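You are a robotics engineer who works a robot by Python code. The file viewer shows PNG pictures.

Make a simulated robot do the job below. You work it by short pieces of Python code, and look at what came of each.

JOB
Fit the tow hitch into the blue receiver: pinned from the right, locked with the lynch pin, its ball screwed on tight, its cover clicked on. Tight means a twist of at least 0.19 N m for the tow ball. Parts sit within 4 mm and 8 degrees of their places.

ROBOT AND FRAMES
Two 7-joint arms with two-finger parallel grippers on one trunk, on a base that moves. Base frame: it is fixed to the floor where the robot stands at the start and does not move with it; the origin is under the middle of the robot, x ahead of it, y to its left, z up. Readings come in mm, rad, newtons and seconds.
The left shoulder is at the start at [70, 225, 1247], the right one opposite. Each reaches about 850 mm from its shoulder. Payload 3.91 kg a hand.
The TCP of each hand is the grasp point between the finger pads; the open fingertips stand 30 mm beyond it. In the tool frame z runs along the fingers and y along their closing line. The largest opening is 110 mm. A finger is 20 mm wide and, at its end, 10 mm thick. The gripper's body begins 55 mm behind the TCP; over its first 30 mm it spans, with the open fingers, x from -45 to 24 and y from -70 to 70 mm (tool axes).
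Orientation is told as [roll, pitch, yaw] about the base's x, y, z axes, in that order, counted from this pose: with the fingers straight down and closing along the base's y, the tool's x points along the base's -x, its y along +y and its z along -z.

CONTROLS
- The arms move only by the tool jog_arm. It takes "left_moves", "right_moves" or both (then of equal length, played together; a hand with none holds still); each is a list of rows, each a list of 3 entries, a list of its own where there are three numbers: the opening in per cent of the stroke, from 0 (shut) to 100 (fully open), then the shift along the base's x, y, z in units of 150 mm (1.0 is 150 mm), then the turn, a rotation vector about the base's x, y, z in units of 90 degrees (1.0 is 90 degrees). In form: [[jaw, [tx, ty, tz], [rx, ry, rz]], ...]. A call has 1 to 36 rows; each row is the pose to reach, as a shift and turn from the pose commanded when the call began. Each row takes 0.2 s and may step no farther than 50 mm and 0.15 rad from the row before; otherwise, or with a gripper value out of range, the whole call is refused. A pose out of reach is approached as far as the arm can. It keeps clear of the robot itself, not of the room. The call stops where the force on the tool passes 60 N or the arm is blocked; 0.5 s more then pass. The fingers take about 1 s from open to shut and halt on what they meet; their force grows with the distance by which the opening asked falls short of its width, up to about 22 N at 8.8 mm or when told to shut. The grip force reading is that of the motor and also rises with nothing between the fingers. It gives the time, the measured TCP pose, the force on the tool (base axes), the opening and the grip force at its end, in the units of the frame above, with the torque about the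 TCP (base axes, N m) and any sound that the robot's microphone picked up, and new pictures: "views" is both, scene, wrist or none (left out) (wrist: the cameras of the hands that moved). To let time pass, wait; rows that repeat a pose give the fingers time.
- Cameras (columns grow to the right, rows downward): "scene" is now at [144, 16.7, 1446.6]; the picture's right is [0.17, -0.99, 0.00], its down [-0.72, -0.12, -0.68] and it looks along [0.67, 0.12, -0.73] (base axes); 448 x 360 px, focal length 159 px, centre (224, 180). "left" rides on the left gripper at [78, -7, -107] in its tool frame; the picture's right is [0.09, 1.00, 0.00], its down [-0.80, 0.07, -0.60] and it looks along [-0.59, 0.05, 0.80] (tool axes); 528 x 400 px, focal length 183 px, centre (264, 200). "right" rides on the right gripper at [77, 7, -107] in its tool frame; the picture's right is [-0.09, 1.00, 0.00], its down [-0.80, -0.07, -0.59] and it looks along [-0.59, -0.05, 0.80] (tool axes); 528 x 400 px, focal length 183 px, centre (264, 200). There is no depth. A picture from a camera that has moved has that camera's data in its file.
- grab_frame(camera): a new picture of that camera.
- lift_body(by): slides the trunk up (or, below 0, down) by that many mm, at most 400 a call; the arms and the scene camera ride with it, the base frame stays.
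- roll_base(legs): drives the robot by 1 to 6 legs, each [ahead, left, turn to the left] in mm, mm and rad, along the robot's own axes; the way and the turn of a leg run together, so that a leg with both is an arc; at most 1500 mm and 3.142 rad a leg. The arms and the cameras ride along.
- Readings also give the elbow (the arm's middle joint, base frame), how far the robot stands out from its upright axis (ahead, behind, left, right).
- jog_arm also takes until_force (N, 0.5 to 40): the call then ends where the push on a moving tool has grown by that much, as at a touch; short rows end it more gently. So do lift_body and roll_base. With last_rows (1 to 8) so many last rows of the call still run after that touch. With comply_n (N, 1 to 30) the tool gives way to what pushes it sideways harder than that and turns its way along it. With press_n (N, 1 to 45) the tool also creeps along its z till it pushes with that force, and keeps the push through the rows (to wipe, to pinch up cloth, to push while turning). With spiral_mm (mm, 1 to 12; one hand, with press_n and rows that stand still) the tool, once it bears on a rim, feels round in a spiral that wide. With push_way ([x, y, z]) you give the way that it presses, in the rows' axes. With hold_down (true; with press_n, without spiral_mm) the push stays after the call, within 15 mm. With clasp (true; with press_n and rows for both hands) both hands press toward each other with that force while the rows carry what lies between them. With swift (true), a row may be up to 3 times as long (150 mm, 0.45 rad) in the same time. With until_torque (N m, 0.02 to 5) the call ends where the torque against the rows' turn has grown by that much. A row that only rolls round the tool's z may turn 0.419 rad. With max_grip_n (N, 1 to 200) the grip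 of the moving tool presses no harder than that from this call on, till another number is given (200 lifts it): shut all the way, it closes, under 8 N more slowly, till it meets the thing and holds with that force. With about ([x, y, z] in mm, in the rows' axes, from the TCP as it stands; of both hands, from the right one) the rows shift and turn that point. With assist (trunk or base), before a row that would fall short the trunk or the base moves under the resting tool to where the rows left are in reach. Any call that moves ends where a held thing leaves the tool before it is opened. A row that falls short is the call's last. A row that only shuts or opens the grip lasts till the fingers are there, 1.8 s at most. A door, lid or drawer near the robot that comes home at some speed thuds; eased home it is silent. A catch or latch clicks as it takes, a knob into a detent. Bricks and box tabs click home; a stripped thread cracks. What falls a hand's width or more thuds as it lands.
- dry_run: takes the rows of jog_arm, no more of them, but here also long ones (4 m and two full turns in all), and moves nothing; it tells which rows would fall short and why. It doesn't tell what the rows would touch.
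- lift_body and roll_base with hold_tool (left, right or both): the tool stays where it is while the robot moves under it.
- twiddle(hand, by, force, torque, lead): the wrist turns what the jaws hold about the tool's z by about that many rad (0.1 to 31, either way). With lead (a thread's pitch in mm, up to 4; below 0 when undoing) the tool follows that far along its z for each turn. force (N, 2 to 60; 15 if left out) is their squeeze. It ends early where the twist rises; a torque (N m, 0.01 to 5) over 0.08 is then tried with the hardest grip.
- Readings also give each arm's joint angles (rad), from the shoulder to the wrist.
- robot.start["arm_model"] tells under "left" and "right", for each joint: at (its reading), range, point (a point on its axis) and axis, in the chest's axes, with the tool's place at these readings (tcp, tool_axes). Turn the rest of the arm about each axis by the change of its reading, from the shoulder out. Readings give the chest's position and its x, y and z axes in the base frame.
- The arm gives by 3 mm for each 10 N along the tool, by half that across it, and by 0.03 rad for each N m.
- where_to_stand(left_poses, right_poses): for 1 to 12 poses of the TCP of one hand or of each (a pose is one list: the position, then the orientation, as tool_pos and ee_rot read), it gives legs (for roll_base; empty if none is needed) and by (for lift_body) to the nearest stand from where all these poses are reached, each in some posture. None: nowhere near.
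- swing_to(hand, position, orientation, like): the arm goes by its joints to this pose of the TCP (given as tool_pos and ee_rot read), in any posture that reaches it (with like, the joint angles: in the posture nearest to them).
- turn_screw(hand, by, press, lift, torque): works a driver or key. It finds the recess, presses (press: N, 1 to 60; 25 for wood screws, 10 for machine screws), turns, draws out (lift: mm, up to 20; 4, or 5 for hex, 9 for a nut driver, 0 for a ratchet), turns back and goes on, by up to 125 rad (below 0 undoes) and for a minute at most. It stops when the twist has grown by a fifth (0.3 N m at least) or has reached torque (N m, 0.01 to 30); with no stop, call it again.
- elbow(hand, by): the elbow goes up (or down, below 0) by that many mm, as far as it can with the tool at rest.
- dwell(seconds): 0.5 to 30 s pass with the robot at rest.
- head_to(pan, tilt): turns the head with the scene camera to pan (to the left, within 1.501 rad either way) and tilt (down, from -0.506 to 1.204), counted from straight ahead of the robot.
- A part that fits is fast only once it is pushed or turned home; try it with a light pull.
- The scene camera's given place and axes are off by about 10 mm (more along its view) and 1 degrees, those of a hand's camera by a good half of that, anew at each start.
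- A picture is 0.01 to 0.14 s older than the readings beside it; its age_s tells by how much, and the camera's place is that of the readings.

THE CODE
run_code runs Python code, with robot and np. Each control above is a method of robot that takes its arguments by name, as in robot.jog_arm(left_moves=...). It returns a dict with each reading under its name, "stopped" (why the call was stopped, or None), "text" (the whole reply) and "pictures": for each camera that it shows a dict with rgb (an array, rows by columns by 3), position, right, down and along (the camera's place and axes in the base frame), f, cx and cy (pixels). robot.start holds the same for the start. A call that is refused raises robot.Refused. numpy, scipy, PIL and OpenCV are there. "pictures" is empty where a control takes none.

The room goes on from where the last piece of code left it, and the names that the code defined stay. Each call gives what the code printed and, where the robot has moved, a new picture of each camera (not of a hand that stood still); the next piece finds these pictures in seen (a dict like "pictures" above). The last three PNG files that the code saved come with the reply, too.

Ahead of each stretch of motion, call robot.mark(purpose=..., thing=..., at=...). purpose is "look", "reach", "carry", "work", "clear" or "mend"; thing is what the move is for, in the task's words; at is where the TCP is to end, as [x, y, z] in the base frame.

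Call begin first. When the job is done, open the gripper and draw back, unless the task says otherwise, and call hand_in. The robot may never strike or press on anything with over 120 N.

Request:
begin()

```text
The code runs in /workdir/runs/start0.
time: 0.0
left_tool_pos: [485.1, 342.4, 1227.2]
left_ee_rot: [-0.001, 0.001, 0.001]
left_contact_force: [0.1, -0.2, -0.1]
left_wrist_torque: [0.0, -0.05, -0.01]
left_finger_gap: 110.0
left_grasp_force: 0.1
left_joint angles: [-0.398, 2.545, 0.492, 1.546, -1.445, 0.869, 2.054]
left_elbow: [184.2, 383.3, 1473.3]
right_tool_pos: [369.3, -60.7, 1125.1]
right_ee_rot: [-0.002, 0.0, 0.0]
right_contact_force: [0.0, 0.0, -0.4]
right_wrist_torque: [0.0, 0.01, 0.03]
right_finger_gap: 109.8
right_grasp_force: 0.1
right_joint angles: [2.557, 0.386, -2.093, 2.129, -0.997, 0.71, -3.002]
right_elbow: [233.5, -323.6, 1478.2]
trunk travel left (down, up): [-742.0, 198.0]
robot x, y, heading: [2.8, -0.2, 0.0]
stands out: [535.0, 265.0, 465.0, 392.0]
chest position: [4.4, 1.0, 1246.3]
chest axes: [[1.0, 0.0, -0.0036], [0.0, 1.0, -0.0009], [0.0036, 0.0009, 1.0]]
head pan, tilt: [0.171, 0.817]
at 0 s; pictures: scene, right, left
```

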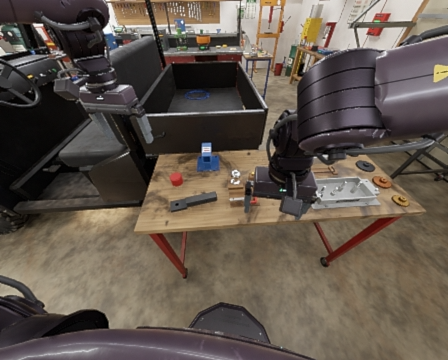

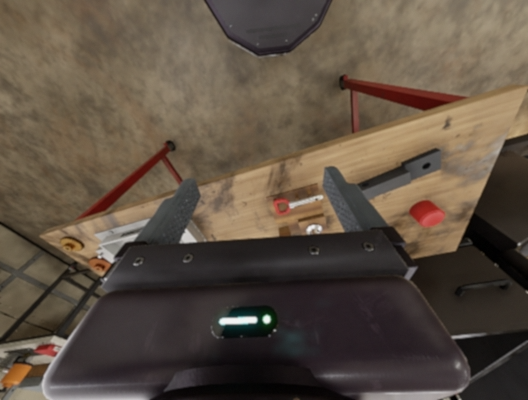

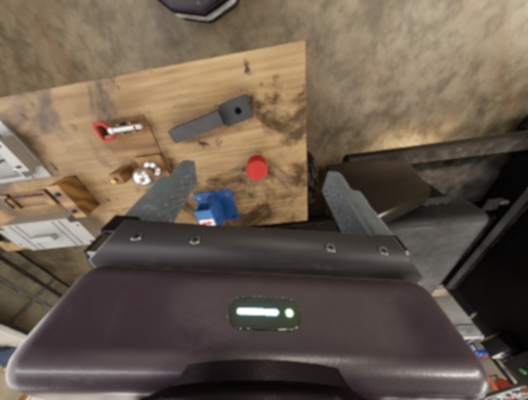

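```python
from PIL import Image
import json
print(robot.start.keys())
for k,p in robot.start['pictures'].items():
    print(k,{a:b for a,b in p.items() if a!='rgb'})
def crop(p,box,s,name):
    im=Image.fromarray(p['rgb'].astype(np.uint8)).crop(box)
    im=im.resize((im.width*s,im.height*s),Image.BICUBIC); im.save(name)
P=robot.start['pictures']
crop(P['scene'],(140,130,300,240),7,'a.png')
crop(P['left'],(70,70,310,240),5,'b.png')
crop(P['right'],(250,130,470,250),5,'c.png')
print(robot.start['arm_model'])
print(robot.start['text'])
```

```text
dict_keys(['stopped', 'text', 'time', 'left_tool_pos', 'left_ee_rot', 'left_contact_force', 'left_wrist_torque', 'left_finger_gap', 'left_grasp_force', 'left_joint angles', 'left_elbow', 'right_tool_pos', 'right_ee_rot', 'right_contact_force', 'right_wrist_torque', 'right_finger_gap', 'right_grasp_force', 'right_joint angles', 'right_elbow', 'trunk travel left (down, up)', 'robot x, y, heading', 'stands out', 'chest position', 'chest axes', 'head pan, tilt', 'pictures', 'arm_model'])
scene {'position': array([ 144. ,   16.7, 1446.6]), 'right': array([ 1.699e-01, -9.855e-01,  3.000e-04]), 'down': array([-0.721 , -0.1245, -0.6817]), 'along': array([ 0.6718,  0.1156, -0.7316]), 'f': 159.1, 'cx': 224.0, 'cy': 180.0, 'age_s': 0.024}
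right {'position': array([ 292.3,  -53.1, 1232.1]), 'right': array([ 0.087 ,  0.9962, -0.0028]), 'down': array([ 0.8008, -0.0683,  0.595 ]), 'along': array([ 0.5925, -0.054 , -0.8037]), 'f': 183.3, 'cx': 264.0, 'cy': 200.0, 'age_s': 0.039}
left {'position': array([ 408.7,  336.3, 1333.5]), 'right': array([-8.91e-02,  9.96e-01, -4.00e-04]), 'down': array([0.801 , 0.0719, 0.5942]), 'along': array([ 0.5918,  0.0527, -0.8043]), 'f': 183.3, 'cx': 264.0, 'cy': 200.0, 'age_s': 0.039}
{'left': {'at': [-0.39794, 2.54539, 0.49166, 1.54619, -1.44496, 0.8697, 2.0546], 'range': [[-1.15192, 2.96706], [-0.40143, 2.56563], [-2.56563, 2.56563], [0.03491, 2.51327], [-1.46608, 1.46608], [-2.00713, 2.00713], [-3.00197, 3.00197]], 'point': [[65.5, 153.8, 0.6], [65.5, 223.8, 0.6], [94.1, 274.3, 69.4], [179.2, 384.3, 228.1], [448.3, 288.3, 221.9], [475.2, 339.1, 173.7], [475.6, 339.2, 118.7]], 'axis': [[0.0, -1.0, -0.0009], [0.9232, 0.0004, -0.3843], [-0.318, -0.5608, -0.7645], [0.2456, 0.7301, -0.6377], [-0.2953, -0.5702, -0.7666], [-0.8852, 0.4652, -0.0051], [-0.0063, -0.001, 1.0]], 'slides': [False, False, False, False, False, False, False], 'tcp': [476.4, 339.3, -16.2], 'tool_axes': [[-1.0, 0.0001, -0.0063], [0.0001, 1.0, 0.001], [0.0063, 0.001, -1.0]]}, 'right': {'at': [2.55708, 0.38572, -2.09265, 2.12878, -0.99641, 0.70983, -3.00197], 'range': [[-1.15192, 2.96706], [-0.40143, 2.56563], [-2.56563, 2.56563], [0.03491, 2.51327], [-1.46608, 1.46608], [-2.00713, 2.00713], [-3.00197, 3.00197]], 'point': [[65.5, -156.2, 0.3], [65.5, -226.2, 0.2], [111.3, -260.1, 69.9], [230.0, -323.2, 232.5], [312.2, -70.0, 128.7], [361.0, -63.1, 72.2], [361.3, -63.1, 17.2]], 'axis': [[0.0, -1.0, -0.0009], [0.8359, 0.0005, -0.5488], [0.5085, -0.377, 0.7742], [-0.6218, 0.4612, 0.633], [0.7468, 0.1055, 0.6567], [-0.1397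, 0.9902, -0.0003], [0.0066, 0.0007, -1.0]], 'slides': [False, False, False, False, False, False, False], 'tcp': [362.2, -63.0, -117.8], 'tool_axes': [[-1.0, -0.0005, -0.0066], [-0.0005, 1.0, 0.0007], [0.0066, 0.0007, -1.0]]}}
time: 0.0
left_tool_pos: [485.1, 342.4, 1227.2]
left_ee_rot: [-0.001, 0.001, 0.001]
left_contact_force: [0.1, -0.2, -0.1]
left_wrist_torque: [0.0, -0.05, -0.01]
left_finger_gap: 110.0
left_grasp_force: 0.1
left_joint angles: [-0.398, 2.545, 0.492, 1.546, -1.445, 0.869, 2.054]
left_elbow: [184.2, 383.3, 1473.3]
right_tool_pos: [369.3, -60.7, 1125.1]
right_ee_rot: [-0.002, 0.0, 0.0]
right_contact_force: [0.0, 0.0, -0.4]
right_wrist_torque: [0.0, 0.01, 0.03]
right_finger_gap: 109.8
right_grasp_force: 0.1
right_joint angles: [2.557, 0.386, -2.093, 2.129, -0.997, 0.71, -3.002]
right_elbow: [233.5, -323.6, 1478.2]
trunk travel left (down, up): [-742.0, 198.0]
robot x, y, heading: [2.8, -0.2, 0.0]
stands out: [535.0, 265.0, 465.0, 392.0]
chest position: [4.4, 1.0, 1246.3]
chest axes: [[1.0, 0.0, -0.0036], [0.0, 1.0, -0.0009], [0.0036, 0.0009, 1.0]]
head pan, tilt: [0.171, 0.817]
at 0 s; pictures: a.png, b.png, c.png
```

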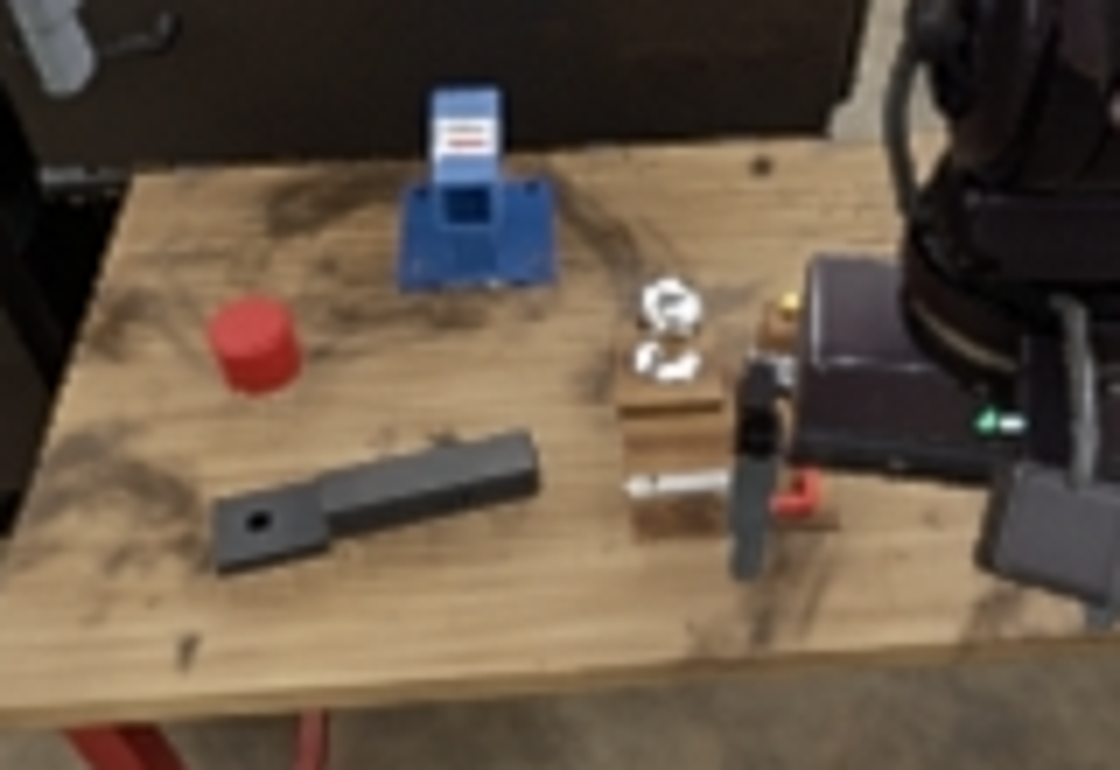

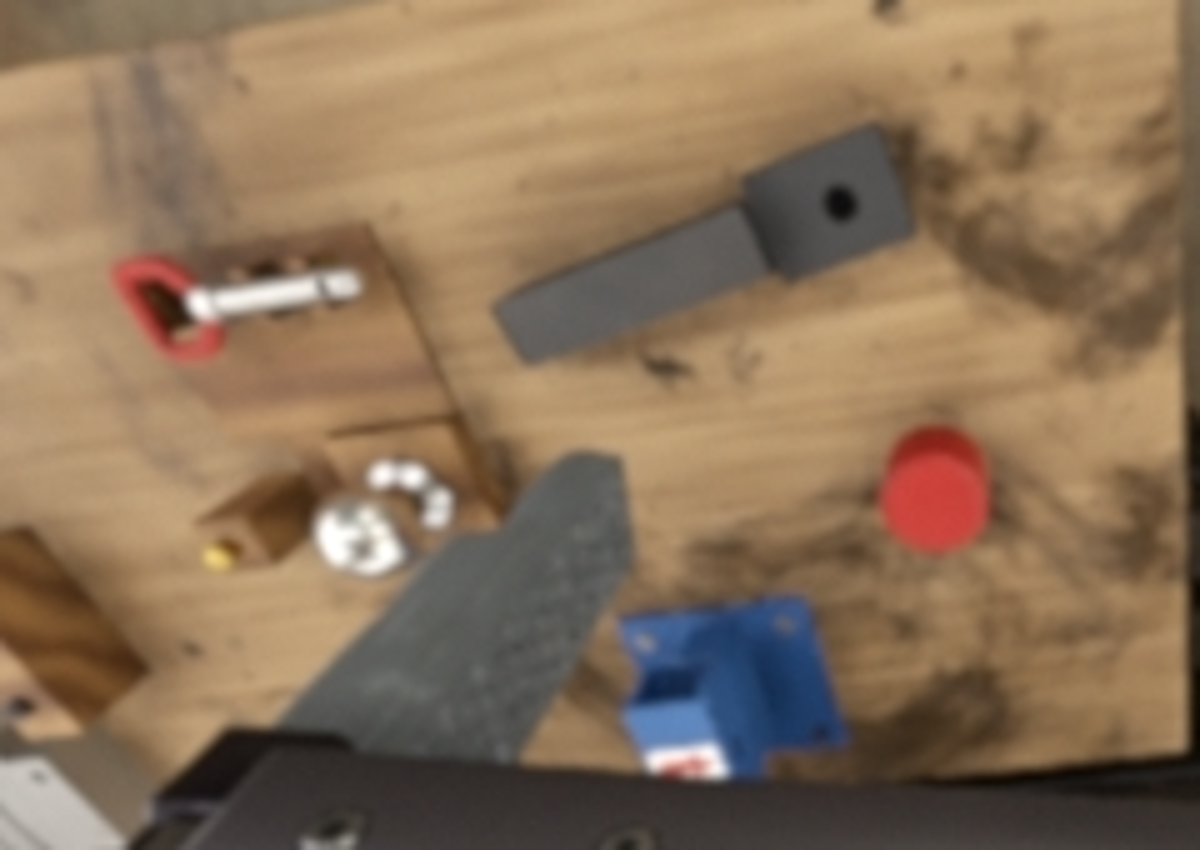

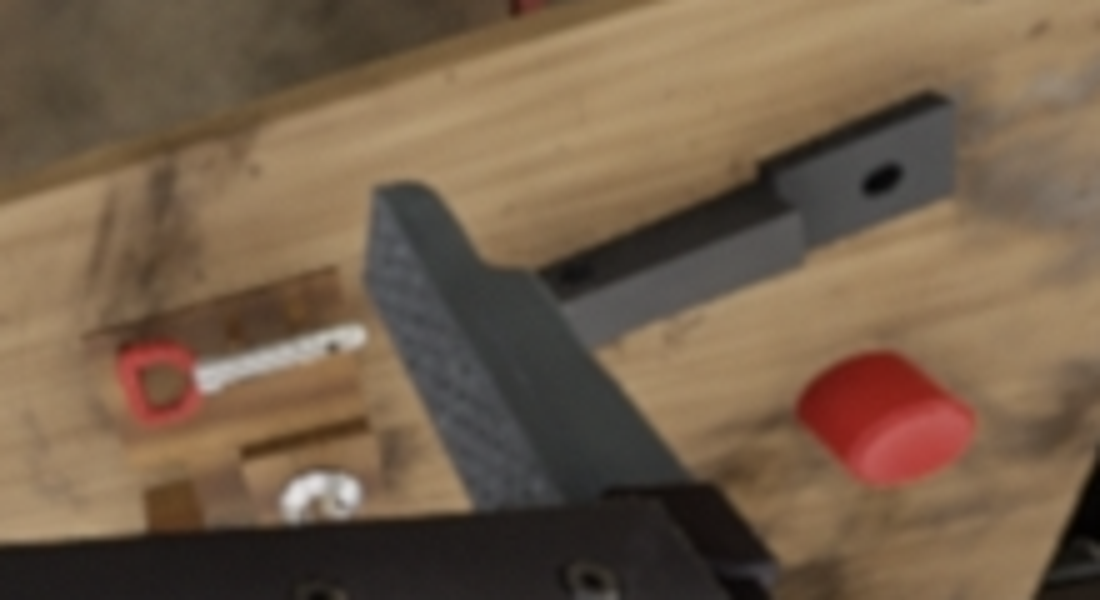

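```python
from scipy.spatial.transform import Rotation as Rot
np.set_printoptions(precision=2,suppress=True,linewidth=150)
def ray(p,u,v):
    d=np.array(p['along'])+np.array(p['right'])*(u-p['cx'])/p['f']+np.array(p['down'])*(v-p['cy'])/p['f']
    return np.array(p['position'],float),d/np.linalg.norm(d)
def tri(obs):
    A=np.zeros((3,3));b=np.zeros(3)
    rs=[ray(*o) for o in obs]
    for o,d in rs:
        M=np.eye(3)-np.outer(d,d);A+=M;b+=M@o
    x=np.linalg.solve(A,b)
    return x,np.array([np.linalg.norm(np.cross(x-o,d)) for o,d in rs])
def onz(p,u,v,z):
    o,d=ray(p,u,v);return o+d*(z-o[2])/d[2]
def proj(p,X):
    X=np.asarray(X,float)-p['position']
    z=X@p['along']
    return np.stack([p['cx']+p['f']*(X@p['right'])/z,p['cy']+p['f']*(X@p['down'])/z],-1)
S=lambda u,v:(P['scene'],140+u/7,130+v/7)
L=lambda u,v:(P['left'],70+u/5,70+v/5)
R=lambda u,v:(P['right'],250+u/5,130+v/5)
pts={'hole':[S(259,521),L(840,203),R(882,179)],
'covertop':[S(251,327),L(935,498),R(918,441)],
'ball':[S(671,305),L(358,537)],
'lynch':[S(790,303),L(218,556)],
'pintip':[S(627,487),L(360,283),R(366,335)],
'pinhole':[L(325,287),R(332,346)],
'pinhandle':[L(168,308),R(160,384)],
'plate nl':[S(218,567),L(878,124),R(953,103)],
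'plate fl':[S(216,502),L(915,231),R(954,196)],
'shank end top far':[S(530,431),L(527,364)],
'shank end top near':[S(538,467),L(494,307)],
'recv top front left':[S(440,184),L(698,700)],
'recv top front right':[S(498,182),L(625,712)],
'recv base nl':[S(399,291),L(806,598)],
'recv base nr':[S(557,283),L(620,619)],
'recv base fl':[S(404,184),L(847,742)],
'table fl':[S(135,173),L(1190,752)],
'board nl':[S(632,538),L(368,224),R(336,268)],
}
for k,o in pts.items(): print(k,*tri(o))
```

```text
hole [499.81 284.3  865.47] [1.89 0.94 1.04]
covertop [634.08 337.77 893.  ] [0.13 0.23 0.19]
ball [662.52  51.55 933.07] [1.48 1.48]
lynch [682.33 -25.56 929.11] [1.04 1.04]
pintip [550.58  61.61 885.07] [0.88 0.36 0.53]
pinhole [553.82  45.65 887.57] [0.45 0.45]
pinhandle [571.74 -34.49 884.58] [0.76 0.76]
plate nl [466.81 300.   862.08] [1.53 0.16 1.58]
plate fl [509.96 318.76 864.62] [1.18 0.61 1.77]
shank end top far [584.21 130.7  882.94] [0.26 0.26]
shank end top near [557.67 119.94 881.78] [0.1 0.1]
recv top front left [727.89 221.09 960.86] [0.34 0.34]
recv top front right [738.82 182.1  960.48] [1.31 1.31]
recv base nl [728.24 263.21 853.24] [2.47 2.47]
recv base nr [754.82 145.42 854.73] [1.44 1.44]
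recv base fl [837.18 290.3  866.13] [0.74 0.74]
table fl [843.53 536.44 842.41] [3.26 3.26]
board nl [532.81  54.44 854.22] [1.34 0.74 1.24]
at 0 s; pictures: none, as the robot has not moved
```

```python
for uv in [(135,231),(425,209),(300,220),(160,155),(258,150)]: print(uv,onz(P['scene'],*uv,850))
for uv in [(305,41),(0,97),(308,221),(150,69)]: print(uv,onz(P['left'],*uv,850))
print('base front',tri([(P['scene'],222,302),(P['right'],270,55)]))
R0=np.diag([-1.,1,-1])
def Rtool(rpy): return Rot.from_euler('xyz',rpy).as_matrix()@R0
def rpy_of(Rm): return Rot.from_matrix(Rm@R0).as_euler('xyz')
AM=robot.start['arm_model']
def fk(h,q,full=False):
    m=AM[h];Rm=np.eye(3);t=np.zeros(3);pts=[];ax=[]
    for i in range(7):
        p=np.array(m['point'][i]);a=np.array(m['axis'][i]);a=a/np.linalg.norm(a)
        pts.append(Rm@p+t);ax.append(Rm@a)
        Ri=Rot.from_rotvec(a*(q[i]-m['at'][i])).as_matrix()
        t=t+Rm@(p-Ri@p);Rm=Rm@Ri
    X=Rm@np.array(m['tcp'])+t;T=Rm@np.array(m['tool_axes']).T
    return (X,T,np.array(pts),np.array(ax)) if full else (X,T)
for h in ['left','right']:
    print(fk(h,robot.start[h+'_joint angles']))
a=np.radians(14)
print(robot.where_to_stand(left_poses=[[525,230,882,0,0,-1.15],[710,196,955,0,0,a]],right_poses=[[572,-34,900,0,0,a+1.57],[800,170,960,0,0,a+1.57],[780,250,990,0,0,a],[660,185,1000,0,0,a]])['text'])
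crop(P['scene'],(0,0,448,360),3,'a.png')
crop(P['left'],(0,0,528,400),2,'b.png')
crop(P['right'],(0,0,528,400),2,'c.png')
```

```text
(135, 231) [361.   410.32 850.  ]
(425, 209) [ 670.54 -786.78  850.  ]
(300, 220) [ 521.77 -238.67  850.  ]
(160, 155) [828.62 524.46 850.  ]
(258, 150) [979.11 -54.07 850.  ]
(305, 41) [363.66 414.37 850.  ]
(0, 97) [ 523.47 -268.15  850.  ]
(308, 221) [843.52 533.31 850.  ]
(150, 69) [438.12  93.07 850.  ]
base front (array([261.  ,  11.43, 190.09]), array([37.83, 37.83]))
(array([476.51, 339.39, -16.16]), array([[-1.  ,  0.  ,  0.01],
       [ 0.  ,  1.  ,  0.  ],
       [-0.01,  0.  , -1.  ]]))
(array([ 362.16,  -63.28, -117.9 ]), array([[-1.  ,  0.  ,  0.01],
       [ 0.  ,  1.  ,  0.  ],
       [-0.01,  0.  , -1.  ]]))
legs: [[300.0, 75.0, 0.0], [0.0, 0.0, 0.262]]
by: 100.0
at 0 s; pictures: scene, a.png, b.png, c.png
```

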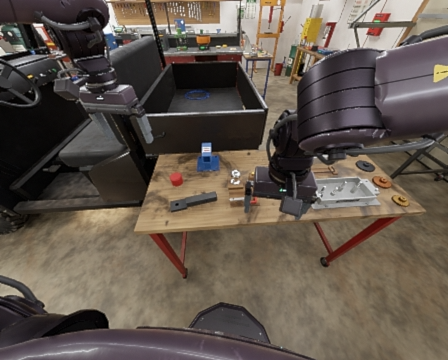

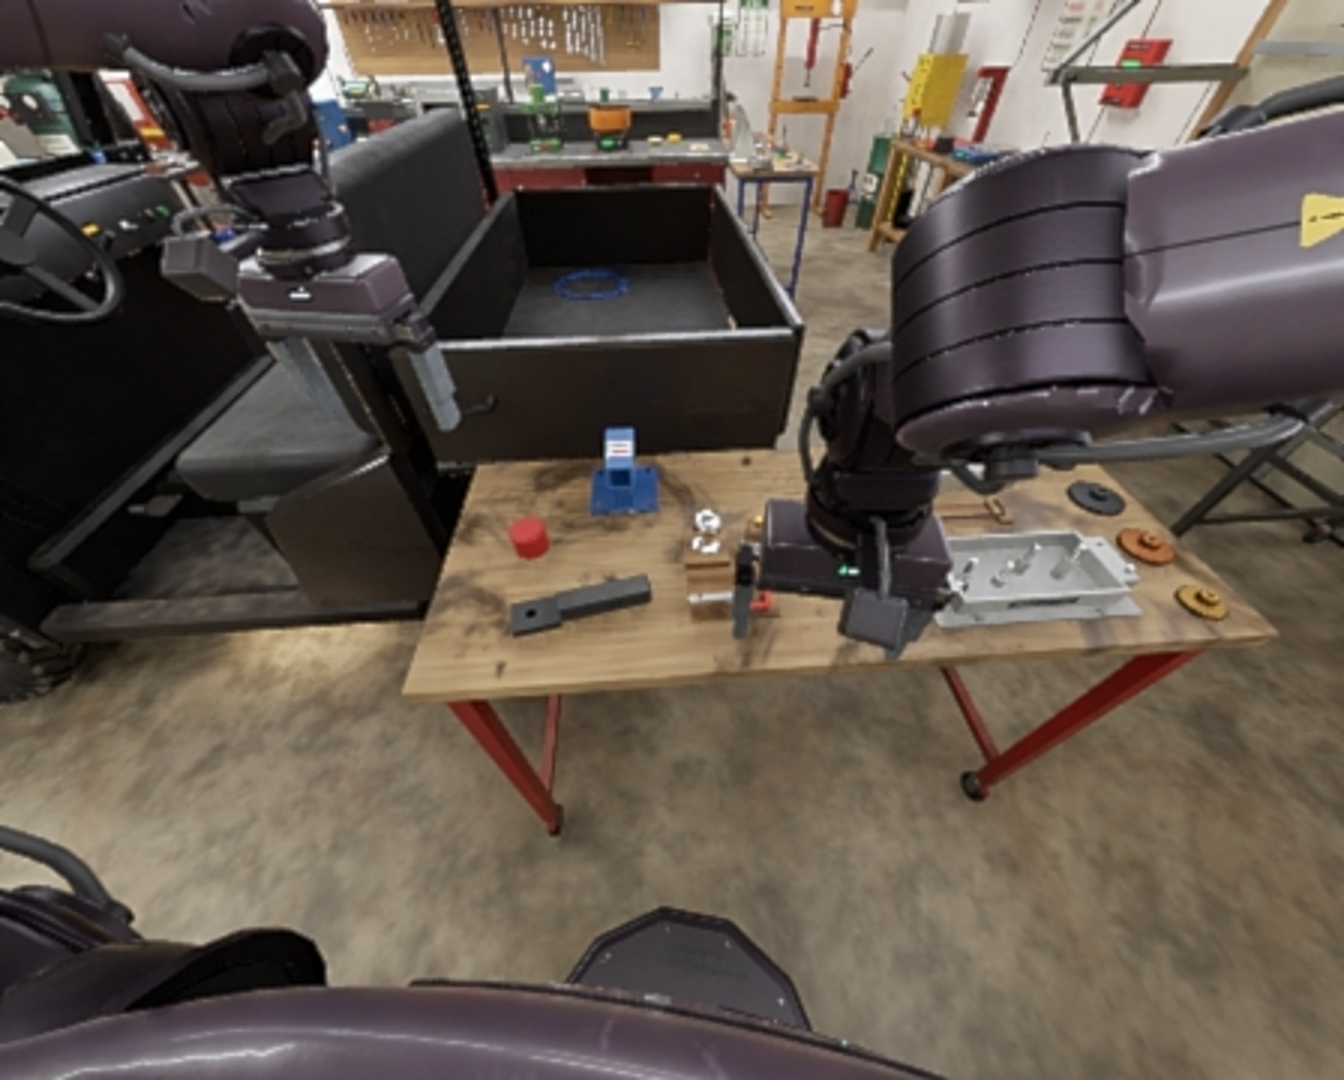

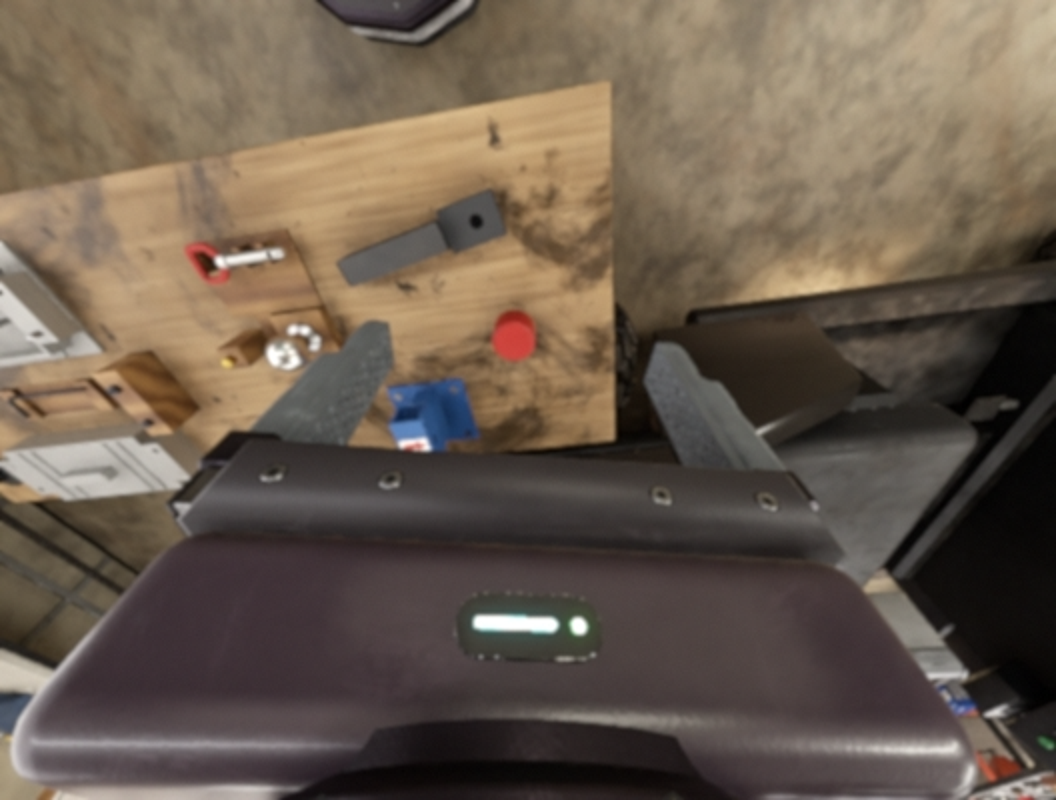

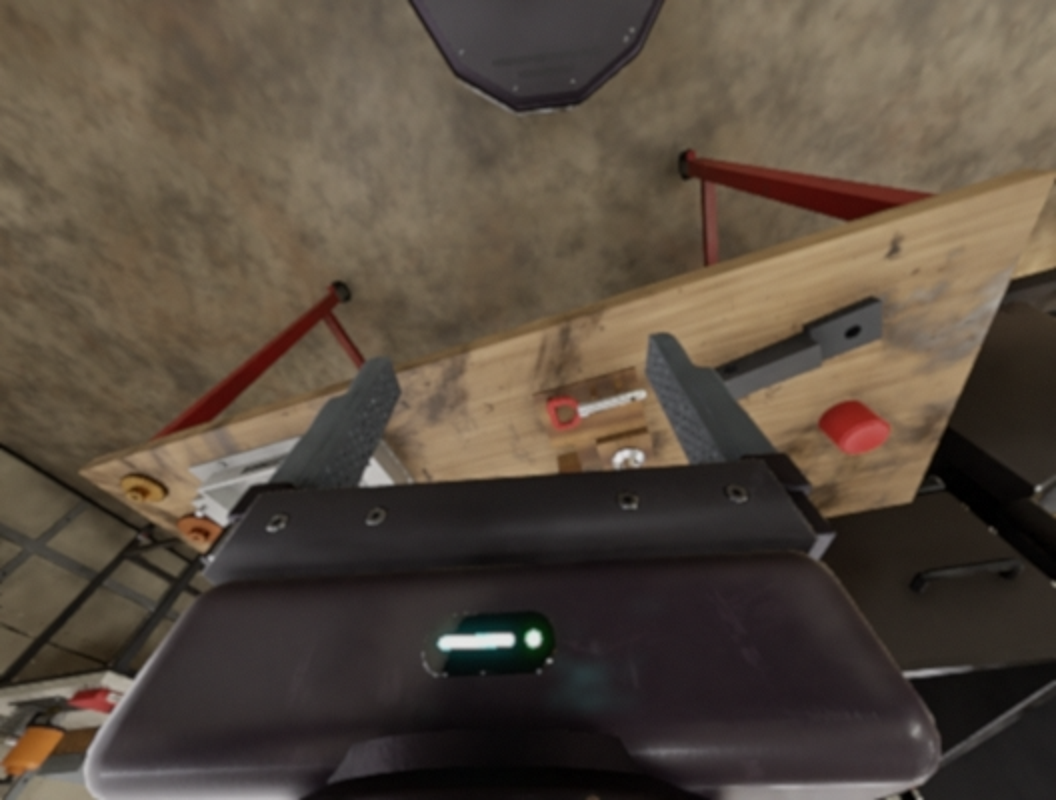

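```python
from scipy.optimize import least_squares
def rodr(a,t):
    K=np.array([[0,-a[2],a[1]],[a[2],0,-a[0]],[-a[1],a[0],0]]);return np.eye(3)+np.sin(t)*K+(1-np.cos(t))*K@K
AMn={h:{k:np.array(v,float) for k,v in AM[h].items()} for h in AM}
for h in AMn: AMn[h]['axis']/=np.linalg.norm(AMn[h]['axis'],axis=1)[:,None]
def fk(h,q,full=False):
    m=AMn[h];Rm=np.eye(3);t=np.zeros(3);pts=[];ax=[]
    for i in range(7):
        p=m['point'][i];a=m['axis'][i]
        pts.append(Rm@p+t);ax.append(Rm@a)
        Ri=rodr(a,q[i]-m['at'][i]);t=t+Rm@(p-Ri@p);Rm=Rm@Ri
    X=Rm@m['tcp']+t;T=Rm@m['tool_axes'].T
    return (X,T,np.array(pts),np.array(ax)) if full else (X,T)
def ik(h,X,T,q0,it=40,cen=0.05):
    q=np.array(q0,float);lo,hi=AMn[h]['range'].T;mid=(lo+hi)/2;half=(hi-lo)/2
    for k in range(it):
        x,t,pts,ax=fk(h,q,True)
        e=np.r_[(X-x)/300,Rot.from_matrix(T@t.T).as_rotvec()]
        J=np.vstack([np.cross(ax,x-pts).T/300,ax.T])
        w=np.ones(7)
        for _ in range(2):
            Jw=J*w;Ji=Jw.T@np.linalg.inv(Jw@Jw.T+1e-3*np.eye(6))
            dq=Ji@e+(np.eye(7)-Ji@Jw)@(-cen*((q-mid)/half)**5*w)*(k<it-4)
            bad=((q+dq>hi)&(q>hi-1e-6))|((q+dq<lo)&(q<lo+1e-6))
            if not bad.any():break
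            w[bad]=0
        n=np.abs(dq).max()
        if n>.3:dq*=.3/n
        q=np.clip(q+dq,lo,hi)
    x,t,pts,ax=fk(h,q,True)
    return q,np.linalg.norm(X-x),np.linalg.norm(Rot.from_matrix(T@t.T).as_rotvec()),pts[3]
def ori(yaw,tilt=0):
    # yaw deg about z ; tilt>0: fingers lean toward the camera side (camera rises)
    return Rot.from_euler('z',yaw,degrees=True).as_matrix()@Rot.from_euler('y',tilt,degrees=True).as_matrix()@R0
def simpath(h,way,off,q=None,n=8):
    q=np.array(AMn[h]['at'] if q is None else q)
    for a,b in zip(way[:-1],way[1:]):
        worst=0
        for s in np.linspace(0,1,n+1)[1:]:
            w=np.array(a[1:],float)*(1-s)+np.array(b[1:],float)*s
            q,e,er,el=ik(h,w[:3]-off,ori(w[3],w[4]),q,14);worst=max(worst,e+300*er)
        print(f'  {b[0]:10s} err {e:.0f} {er:.2f} worst {worst:.0f}',q,(el+off).round())
for U in [200]:
  for dz in [0,-80]:
    off=np.array([U+4,0,1246+dz]);print('U',U,'dz',dz)
    print(' left')
    simpath('left',[('s',U+480,340,1228+dz,0,0),('hitch',563,100,885,-80,0),('lift',563,100,960,-80,0),('pre',610,19,958,0,0),('in',740,19,958,0,0),('cover',697,174,890,0,0),('on',670,19,1020,0,0)],off)
    print(' left flipped')
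    simpath('left',[('s',U+480,340,1228+dz,0,0),('hitch',563,100,885,100,30),('lift',563,100,960,100,30),('pre',610,19,958,180,30),('in',740,19,958,180,30),('cover',697,174,890,180,0),('on',670,19,1020,180,0)],off)
    print(' right')
    simpath('right',[('s',U+366,-61,1126+dz,0,0),('pin',546,-180,900,-90,35),('pre',810,-130,960,-90,35),('in',810,-30,960,-90,35),('lynch',656,-190,950,-90,0),('lin',810,50,990,-90,0),('ball',655,-110,950,-180,0),('on',670,19,1000,-90,0),('turn',670,19,1000,-300,0)],off)
```

```text
U 200 dz 0
 left
  hitch      err 36 0.08 worst 60 [-1.15  2.57  0.79  2.19 -0.85 -0.    1.64] [ 512.  375. 1340.]
  lift       err 9 0.02 worst 54 [-1.15  2.57  1.04  2.19 -1.11  0.12  1.73] [ 512.  373. 1345.]
  pre        err 63 0.16 worst 111 [-1.15  2.57  1.07  2.07 -1.02  0.18  3.  ] [ 512.  372. 1345.]
  in         err 95 0.23 worst 164 [-1.15  2.57  1.03  1.83 -0.95  0.22  2.84] [ 512.  373. 1344.]
  cover      err 29 0.06 worst 147 [-1.15  2.57  0.71  1.79 -0.83  0.21  2.72] [ 512.  376. 1339.]
  on         err 61 0.17 worst 110 [-1.15  2.57  1.22  1.94 -1.17  0.26  2.96] [ 511.  371. 1348.]
 left flipped
  hitch      err 54 0.21 worst 388 [-0.31 -0.31  0.18  2.08 -1.47 -1.3   3.  ] [202. 136. 967.]
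  lift       err 77 0.31 worst 170 [-0.39 -0.4   0.09  2.28 -1.47 -1.41  3.  ] [183. 108. 983.]
  pre        err 50 0.13 worst 158 [ 0.83  0.42 -1.42  1.98  1.47 -2.01  3.  ] [ 480.  328. 1059.]
  in         err 0 0.00 worst 113 [ 0.61  0.11 -1.01  1.66  1.28 -1.71  2.87] [ 451.  240. 1008.]
  cover      err 0 0.00 worst 0 [ 0.31  0.15 -0.38  1.69  0.63 -2.01  2.88] [378. 263. 969.]
  on         err 65 0.21 worst 129 [ 0.49  0.   -0.69  1.7   0.81 -2.01  3.  ] [426. 212. 990.]
 right
  pin        err 0 0.00 worst 0 [ 1.55  1.34 -2.03  2.16 -0.75  0.18 -2.39] [ 357. -514. 1235.]
  pre        err 0 0.00 worst 0 [ 1.6   0.57 -1.87  1.13 -0.93  0.63 -2.41] [ 532. -372. 1249.]
  in         err 0 0.00 worst 0 [ 1.59  0.38 -1.87  1.12 -0.84  0.57 -2.22] [ 555. -321. 1248.]
  lynch      err 0 0.00 worst 0 [ 1.84  0.73 -2.02  1.86 -1.26  0.11 -2.04] [ 498. -414. 1300.]
  lin        err 0 0.00 worst 0 [ 1.79 -0.4  -2.5   0.58 -1.06  0.94 -2.  ] [ 538.  -99. 1291.]
  ball       err 0 0.00 worst 0 [ 1.79  0.51 -1.96  1.8  -1.26  0.13 -0.3 ] [ 535. -356. 1300.]
  on         err 0 0.00 worst 0 [ 1.99  0.07 -2.05  1.55 -1.13  0.42 -1.66] [ 548. -229. 1360.]
  turn       err 0 0.00 worst 0 [ 1.85  0.11 -1.87  1.51 -1.32  0.29  1.91] [ 560. -242. 1323.]
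U 200 dz -80
 left
  hitch      err 8 0.02 worst 15 [-1.15  2.57  1.06  2.19 -1.13  0.13  1.73] [ 512.  373. 1265.]
  lift       err 0 0.00 worst 11 [-1.01  2.57  1.19  2.2  -1.24  0.34  1.77] [ 495.  372. 1300.]
  pre        err 49 0.13 worst 89 [-1.15  2.57  1.31  2.03 -1.26  0.31  3.  ] [ 511.  371. 1269.]
  in         err 78 0.21 worst 143 [-1.15  2.57  1.22  1.79 -1.16  0.29  2.82] [ 511.  371. 1268.]
  cover      err 2 0.01 worst 124 [-1.15  2.57  0.94  1.73 -1.13  0.29  2.68] [ 512.  374. 1263.]
  on         err 65 0.13 worst 103 [-1.15  2.57  1.48  1.88 -1.47  0.36  2.91] [ 510.  370. 1273.]
 left flipped
  hitch      err 213 0.78 worst 446 [-1.15  2.56  0.91  1.19 -1.47  1.19  3.  ] [ 510.  377. 1262.]
  lift       err 255 0.79 worst 491 [-1.15  2.57  1.19  1.04 -1.47  1.01  3.  ] [ 511.  372. 1267.]
  pre        err 542 1.39 worst 960 [-1.15  2.57  1.29  0.21 -1.47  0.65  3.  ] [ 511.  371. 1269.]
  in         err 514 1.35 worst 948 [-1.15  2.57  1.39  0.19 -1.47  0.4   3.  ] [ 510.  371. 1271.]
  cover      err 381 1.53 worst 917 [-1.15  2.57  0.74  0.4  -1.47  0.89  3.  ] [ 512.  376. 1259.]
  on         err 617 1.08 worst 940 [-1.15  2.57  2.57  0.03 -1.47 -1.75  3.  ] [ 498.  378. 1288.]
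 right
  pin        err 0 0.00 worst 0 [ 1.79  1.42 -1.99  2.29 -0.93  0.3  -2.24] [ 332. -520. 1172.]
  pre        err 0 0.00 worst 0 [ 1.77  0.59 -1.88  1.19 -1.01  0.71 -2.35] [ 525. -378. 1212.]
  in         err 0 0.00 worst 0 [ 1.75  0.41 -1.87  1.18 -0.91  0.64 -2.15] [ 549. -328. 1213.]
  lynch      err 0 0.00 worst 0 [ 2.08  0.72 -2.07  1.91 -1.31  0.31 -2.01] [ 480. -411. 1275.]
  lin        err 0 0.00 worst 0 [ 1.99 -0.4  -2.57  0.68 -0.99  1.12 -1.92] [ 525. -100. 1263.]
  ball       err 0 0.00 worst 0 [ 2.05  0.5  -2.01  1.85 -1.27  0.35 -0.26] [ 515. -354. 1284.]
  on         err 0 0.00 worst 0 [ 2.2   0.06 -2.06  1.57 -1.13  0.64 -1.65] [ 517. -227. 1337.]
  turn       err 0 0.00 worst 0 [ 2.07  0.1  -1.9   1.52 -1.33  0.51  1.92] [ 536. -238. 1306.]
at 0 s; pictures: none, as the robot has not moved
```

```python
rng=np.random.default_rng(0)
def allik(h,X,T,n=40):
    lo,hi=AMn[h]['range'].T;out=[]
    for i in range(n):
        q,e,er,el=ik(h,X,T,rng.uniform(lo,hi),60,0.1)
        if e<1 and er<.01 and not any(np.abs(q-o[0]).max()<.35 for o in out): out.append((q,el))
    return out
off=np.array([204,40,1246])
for yaw,t in [(100,30),(-80,0)]:
    print(yaw,t)
    for q,el in allik('left',np.array([563,100,960])-off,ori(yaw,t)): print(q,(el+off).round())
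```

```text
100 30
[-0.19 -0.24 -0.29  2.29  0.48 -2.01  1.54] [234. 186. 958.]
[ 1.01  0.93 -1.17  2.24 -1.19 -0.19 -1.83] [ 437.  494. 1151.]
[ 1.56  0.96 -1.8   2.27 -0.87 -0.08 -1.73] [ 457.  499. 1241.]
[-0.99  2.45  0.65  2.29 -0.38  0.02 -1.56] [ 477.  446. 1366.]
-80 0
[ 1.9   0.41 -1.99  2.09 -1.17  0.13  1.82] [ 540.  365. 1331.]
at 0 s; pictures: none, as the robot has not moved
```

```python
for U,V,dz in [(200,30,0),(170,30,0),(220,50,0)]:
    off=np.array([U+4,V,1246+dz]);print('U',U,V,'dz',dz)
    print(' left')
    simpath('left',[('s',563,100,1000,-80,0),('hitch',563,100,885,-80,0),('lift',563,100,960,-80,0),('pre',610,19,958,0,0),('in',740,19,958,0,0),('cover',697,174,890,0,0),('on',670,19,1020,0,0)],off,q=[1.9,.41,-1.99,2.09,-1.17,.13,1.82])
    print(' left flipped')
    simpath('left',[('s',563,100,1000,100,30),('hitch',563,100,885,100,30),('lift',563,100,960,100,30),('pre',610,19,958,180,30),('in',740,19,958,180,30),('watch',760,140,1000,90,30),('cover',697,174,890,90,0),('on',670,19,1020,90,0)],off,q=[1.56,.96,-1.8,2.27,-.87,-.08,-1.73])
    print(' right')
    simpath('right',[('s',U+366,V-61,1126+dz,0,0),('pin',546,-180,900,-90,35),('pre',810,-130,960,-90,35),('in',810,-30,960,-90,35),('lynch',656,-190,950,-90,35),('lin',810,40,1020,-90,35),('ball',655,-110,950,-90,0),('on',670,19,1000,-20,0),('turn',670,19,1000,-350,0)],off)
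```

```text
U 200 30 dz 0
 left
  hitch      err 0 0.00 worst 0 [ 1.69  0.41 -2.05  2.   -1.13 -0.07  1.72] [ 551.  358. 1271.]
  lift       err 0 0.00 worst 0 [ 1.87  0.45 -1.96  2.1  -1.22  0.1   1.79] [ 537.  369. 1321.]
  pre        err 7 0.03 worst 16 [ 1.58  0.23 -1.67  1.68 -1.47  0.01  3.  ] [ 566.  302. 1248.]
  in         err 0 0.00 worst 2 [ 1.69  0.03 -1.88  1.13 -1.34  0.24  2.68] [ 569.  244. 1278.]
  cover      err 0 0.00 worst 0 [ 1.57  0.55 -1.88  1.56 -1.26  0.01  2.58] [ 536.  394. 1241.]
  on         err 0 0.00 worst 0 [ 1.86  0.16 -1.83  1.53 -1.37  0.3   2.94] [ 557.  281. 1329.]
 left flipped
  hitch      err 0 0.00 worst 0 [ 1.24  0.97 -1.71  2.15 -0.8  -0.2  -1.98] [ 444.  491. 1184.]
  lift       err 0 0.00 worst 0 [ 1.32  1.01 -1.52  2.27 -1.01 -0.1  -1.8 ] [ 440.  498. 1204.]
  pre        err 0 0.00 worst 0 [ 1.74  0.12 -1.89  2.01 -1.39 -0.47  0.34] [ 566.  271. 1292.]
  in         err 0 0.00 worst 0 [ 1.75  0.15 -1.96  1.62 -1.14 -0.35 -0.12] [ 565.  282. 1295.]
  watch      err 0 0.00 worst 0 [ 1.77  0.67 -1.93  1.47 -0.92  0.52 -2.2 ] [ 513.  425. 1290.]
  cover      err 0 0.00 worst 0 [ 1.67  0.51 -2.03  1.58 -1.16  0.09 -2.07] [ 539.  386. 1266.]
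  on         err 0 0.00 worst 0 [ 1.97  0.13 -1.96  1.57 -1.24  0.4  -1.71] [ 549.  274. 1357.]
 right
  pin        err 0 0.00 worst 0 [ 1.57  1.41 -2.05  2.14 -0.79  0.24 -2.47] [ 336. -489. 1237.]
  pre        err 0 0.00 worst 0 [ 1.61  0.61 -1.89  1.12 -0.95  0.67 -2.46] [ 526. -353. 1251.]
  in         err 0 0.00 worst 0 [ 1.61  0.45 -1.89  1.14 -0.85  0.59 -2.26] [ 548. -309. 1251.]
  lynch      err 0 0.00 worst 0 [ 1.59  1.18 -1.84  1.81 -0.95  0.44 -2.44] [ 401. -467. 1244.]
  lin        err 0 0.00 worst 0 [ 1.67  0.31 -1.79  1.11 -0.94  0.57 -2.16] [ 560. -270. 1272.]
  ball       err 0 0.00 worst 0 [ 1.83  0.59 -2.02  1.83 -1.23  0.14 -1.92] [ 522. -347. 1306.]
  on         err 0 0.00 worst 0 [ 2.07  0.12 -2.15  1.65 -1.03  0.46 -2.86] [ 538. -217. 1380.]
  turn       err 0 0.00 worst 0 [ 1.79  0.22 -1.8   1.57 -1.39  0.22  2.74] [ 560. -243. 1309.]
U 170 30 dz 0
 left
  hitch      err 0 0.00 worst 0 [ 1.69  0.4  -2.04  1.9  -1.13 -0.03  1.64] [ 522.  355. 1271.]
  lift       err 0 0.00 worst 0 [ 1.86  0.44 -1.97  2.   -1.22  0.13  1.7 ] [ 509.  365. 1319.]
  pre        err 0 0.00 worst 0 [ 1.69  0.19 -1.8   1.62 -1.36  0.11  3.  ] [ 536.  290. 1280.]
  in         err 0 0.00 worst 0 [ 1.68 -0.06 -1.92  0.92 -1.35  0.3   2.56] [ 537.  218. 1273.]
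  cover      err 0 0.00 worst 0 [ 1.56  0.48 -1.88  1.41 -1.27  0.04  2.51] [ 514.  377. 1240.]
  on         err 0 0.00 worst 0 [ 1.85  0.11 -1.85  1.39 -1.38  0.32  2.84] [ 529.  268. 1326.]
 left flipped
  hitch      err 0 0.00 worst 0 [ 1.27  0.93 -1.71  2.05 -0.81 -0.14 -1.99] [ 426.  482. 1188.]
  lift       err 0 0.00 worst 0 [ 1.36  0.97 -1.55  2.16 -1.   -0.05 -1.84] [ 422.  490. 1209.]
  pre        err 0 0.00 worst 0 [ 1.67  0.18 -1.83  1.92 -1.4  -0.51  0.19] [ 537.  287. 1271.]
  in         err 0 0.00 worst 0 [ 1.7   0.16 -1.91  1.49 -1.14 -0.36 -0.24] [ 537.  282. 1279.]
  watch      err 0 0.00 worst 0 [ 1.76  0.58 -1.95  1.31 -0.93  0.59 -2.25] [ 497.  403. 1289.]
  cover      err 0 0.00 worst 0 [ 1.67  0.45 -2.05  1.45 -1.15  0.15 -2.14] [ 517.  368. 1267.]
  on         err 0 0.00 worst 0 [ 1.95  0.09 -1.99  1.43 -1.25  0.43 -1.81] [ 521.  261. 1352.]
 right
  pin        err 0 0.00 worst 0 [ 1.59  1.32 -2.04  2.04 -0.78  0.28 -2.45] [ 330. -483. 1239.]
  pre        err 0 0.00 worst 0 [ 1.63  0.48 -1.99  0.92 -0.91  0.8  -2.48] [ 514. -319. 1254.]
  in         err 0 0.00 worst 0 [ 1.62  0.33 -1.97  0.94 -0.81  0.72 -2.27] [ 529. -276. 1253.]
  lynch      err 0 0.00 worst 0 [ 1.63  1.09 -1.89  1.69 -0.93  0.49 -2.45] [ 395. -453. 1250.]
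  lin        err 0 0.00 worst 0 [ 1.69  0.2  -1.88  0.9  -0.91  0.7  -2.2 ] [ 536. -237. 1276.]
  ball       err 0 0.00 worst 0 [ 1.84  0.53 -2.04  1.71 -1.21  0.19 -1.99] [ 500. -333. 1309.]
  on         err 0 0.00 worst 0 [ 2.06  0.07 -2.21  1.52 -1.    0.52 -2.92] [ 509. -202. 1379.]
  turn       err 0 0.00 worst 0 [ 1.77  0.18 -1.8   1.42 -1.41  0.23  2.63] [ 533. -231. 1303.]
U 220 50 dz 0
 left
  hitch      err 0 0.00 worst 0 [ 1.69  0.34 -2.05  2.03 -1.13 -0.08  1.82] [ 577.  357. 1273.]
  lift       err 0 0.00 worst 0 [ 1.87  0.38 -1.95  2.13 -1.2   0.1   1.89] [ 564.  368. 1325.]
  pre        err 17 0.06 worst 36 [ 1.56  0.18 -1.66  1.66 -1.47  0.02  3.  ] [ 588.  308. 1242.]
  in         err 0 0.00 worst 22 [ 1.69  0.01 -1.86  1.18 -1.35  0.22  2.75] [ 588.  257. 1277.]
  cover      err 0 0.00 worst 0 [ 1.57  0.53 -1.87  1.63 -1.27 -0.02  2.67] [ 558.  409. 1240.]
  on         err 0 0.00 worst 0 [ 1.83  0.12 -1.77  1.56 -1.41  0.27  3.  ] [ 580.  290. 1321.]
 left flipped
  hitch      err 0 0.00 worst 0 [ 1.22  0.93 -1.72  2.19 -0.8  -0.27 -1.93] [ 472.  502. 1177.]
  lift       err 0 0.00 worst 0 [ 1.3   0.96 -1.52  2.31 -1.02 -0.17 -1.73] [ 472.  508. 1199.]
  pre        err 0 0.00 worst 0 [ 1.79  0.01 -1.92  2.01 -1.39 -0.42  0.45] [ 584.  257. 1306.]
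  in         err 0 0.00 worst 0 [ 1.79  0.08 -1.99  1.64 -1.15 -0.33 -0.02] [ 585.  279. 1305.]
  watch      err 0 0.00 worst 0 [ 1.78  0.68 -1.93  1.57 -0.9   0.47 -2.12] [ 531.  448. 1291.]
  cover      err 0 0.00 worst 0 [ 1.67  0.5  -2.02  1.65 -1.17  0.06 -1.99] [ 562.  401. 1266.]
  on         err 0 0.00 worst 0 [ 1.98  0.09 -1.94  1.6  -1.23  0.4  -1.63] [ 568.  281. 1360.]
 right
  pin        err 0 0.00 worst 0 [ 1.58  1.51 -2.06  2.17 -0.83  0.25 -2.54] [ 325. -475. 1237.]
  pre        err 0 0.00 worst 0 [ 1.61  0.71 -1.86  1.22 -0.97  0.63 -2.49] [ 529. -358. 1250.]
  in         err 0 0.00 worst 0 [ 1.6   0.55 -1.86  1.27 -0.87  0.54 -2.27] [ 555. -318. 1249.]
  lynch      err 0 0.00 worst 0 [ 1.57  1.27 -1.81  1.86 -0.99  0.44 -2.49] [ 397. -457. 1242.]
  lin        err 0 0.00 worst 0 [ 1.66  0.43 -1.75  1.25 -0.96  0.51 -2.15] [ 570. -282. 1268.]
  ball       err 0 0.00 worst 0 [ 1.83  0.68 -2.01  1.93 -1.25  0.1  -1.92] [ 528. -351. 1302.]
  on         err 0 0.00 worst 0 [ 2.07  0.22 -2.11  1.76 -1.06  0.4  -2.85] [ 555. -224. 1379.]
  turn       err 0 0.00 worst 0 [ 1.82  0.3  -1.82  1.7  -1.37  0.21  2.79] [ 574. -248. 1314.]
at 0 s; pictures: none, as the robot has not moved
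```

```python
robot.mark(purpose="reach",thing="tow hitch",at=[573,528,1227])
r=robot.roll_base(legs=[[191,59,0.24]])
print(r['text'])
```

```text
time: 2.5
left_tool_pos: [572.3, 531.8, 1226.8]
left_ee_rot: [-0.001, 0.001, 0.248]
left_contact_force: [0.5, -0.9, -0.6]
left_wrist_torque: [0.01, -0.02, 0.02]
left_finger_gap: 110.0
left_grasp_force: 0.0
left_joint angles: [-0.396, 2.545, 0.492, 1.548, -1.447, 0.871, 2.054]
left_elbow: [270.5, 499.4, 1474.5]
right_tool_pos: [559.5, 113.3, 1125.3]
right_ee_rot: [-0.001, 0.0, 0.249]
right_contact_force: [0.1, 0.1, -0.4]
right_wrist_torque: [-0.04, -0.01, 0.01]
right_finger_gap: 109.8
right_grasp_force: 0.1
right_joint angles: [2.557, 0.386, -2.093, 2.128, -0.997, 0.712, -3.002]
right_elbow: [493.7, -170.9, 1480.7]
trunk travel left (down, up): [-742.0, 198.0]
robot x, y, heading: [182.0, 82.8, 0.247]
stands out: [536.0, 265.0, 466.0, 392.0]
chest position: [189.8, 84.2, 1247.0]
chest axes: [[0.9696, 0.2447, -0.004], [-0.2447, 0.9696, -0.0011], [0.0036, 0.0021, 1.0]]
head pan, tilt: [0.171, 0.817]
at 2 s; pictures: scene, right, left
```

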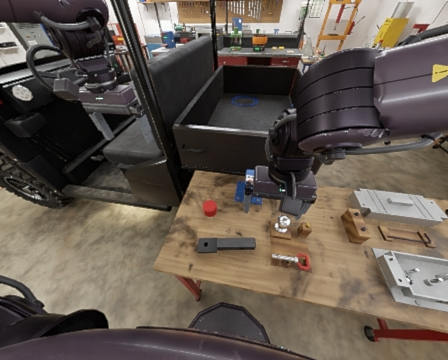

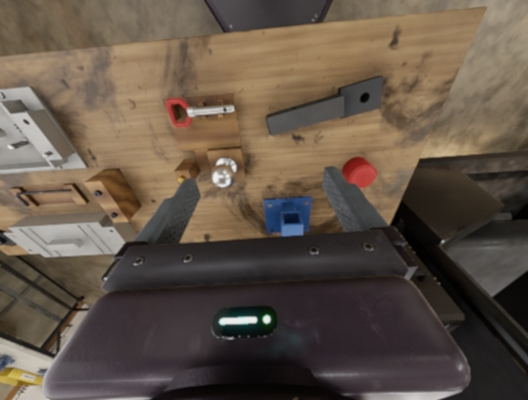

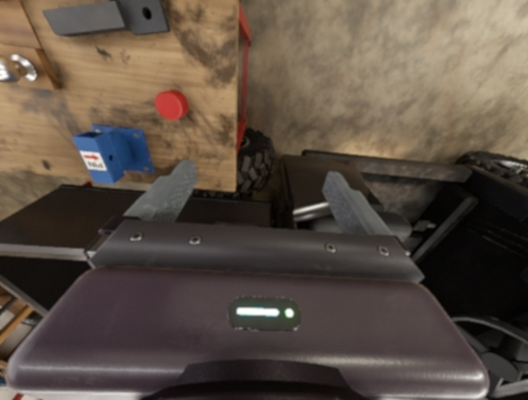

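```python
from PIL import ImageDraw
V={'S0':P['scene'],'L0':P['left'],'R0':P['right']}
for k,h in [('L0','left'),('R0','right')]:
    V[k]['hand']=h;V[k]['tcp']=np.array(robot.start[h+'_tool_pos']);V[k]['rpy']=np.array(robot.start[h+'_ee_rot'])
last=r
def snap(cam,name,n=4):
    ps=[robot.grab_frame(camera=cam) for i in range(n)]
    p=dict(ps[-1]['pictures'][cam]);p['rgb']=np.mean([x['pictures'][cam]['rgb'].astype(float) for x in ps],0)
    if cam!='scene':
        src=ps[-1] if cam+'_tool_pos' in ps[-1] else last
        p['hand']=cam;p['tcp']=np.array(src[cam+'_tool_pos']);p['rpy']=np.array(src[cam+'_ee_rot'])
    V[name]=p;return ps[-1]
def zoom(name,box,s,fn,marks=None,lines=None,gamma=1.0):
    p=V[name];a=(255*(np.clip(p['rgb'],0,255)/255.)**gamma).astype(np.uint8)
    im=Image.fromarray(a).crop(box);im=im.resize((im.width*s,im.height*s),Image.LANCZOS)
    d=ImageDraw.Draw(im)
    for x in range((box[0]+9)//10*10,box[2],10):
        d.line([((x-box[0])*s,0),((x-box[0])*s,8)],fill=(0,255,255));d.text(((x-box[0])*s+2,8),str(x),fill=(0,255,255))
    for y in range((box[1]+9)//10*10,box[3],10):
        d.line([(0,(y-box[1])*s),(8,(y-box[1])*s)],fill=(0,255,255));d.text((10,(y-box[1])*s-5),str(y),fill=(0,255,255))
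    f=lambda X:tuple((proj(p,X)-np.array(box[:2]))*s)
    for X in (marks if marks is not None else []):
        x,y=f(X);d.line([(x-5,y),(x+5,y)],fill=(0,255,0));d.line([(x,y-5),(x,y+5)],fill=(0,255,0))
    for l in (lines or []): d.line([f(X) for X in l],fill=(0,255,0))
    im.save(fn)
g=snap('left','L1');print(g['text'],g.keys());snap('right','R1');snap('scene','S1')
zoom('R1',(255,65,395,145),9,'a.png',gamma=.7)
zoom('R1',(155,85,325,245),7,'b.png',gamma=.8)
zoom('L1',(60,80,200,195),9,'c.png',gamma=.7)
```

```text
taken dict_keys(['stopped', 'text', 'taken', 'pictures'])
at 2 s; pictures: a.png, b.png, c.png
```

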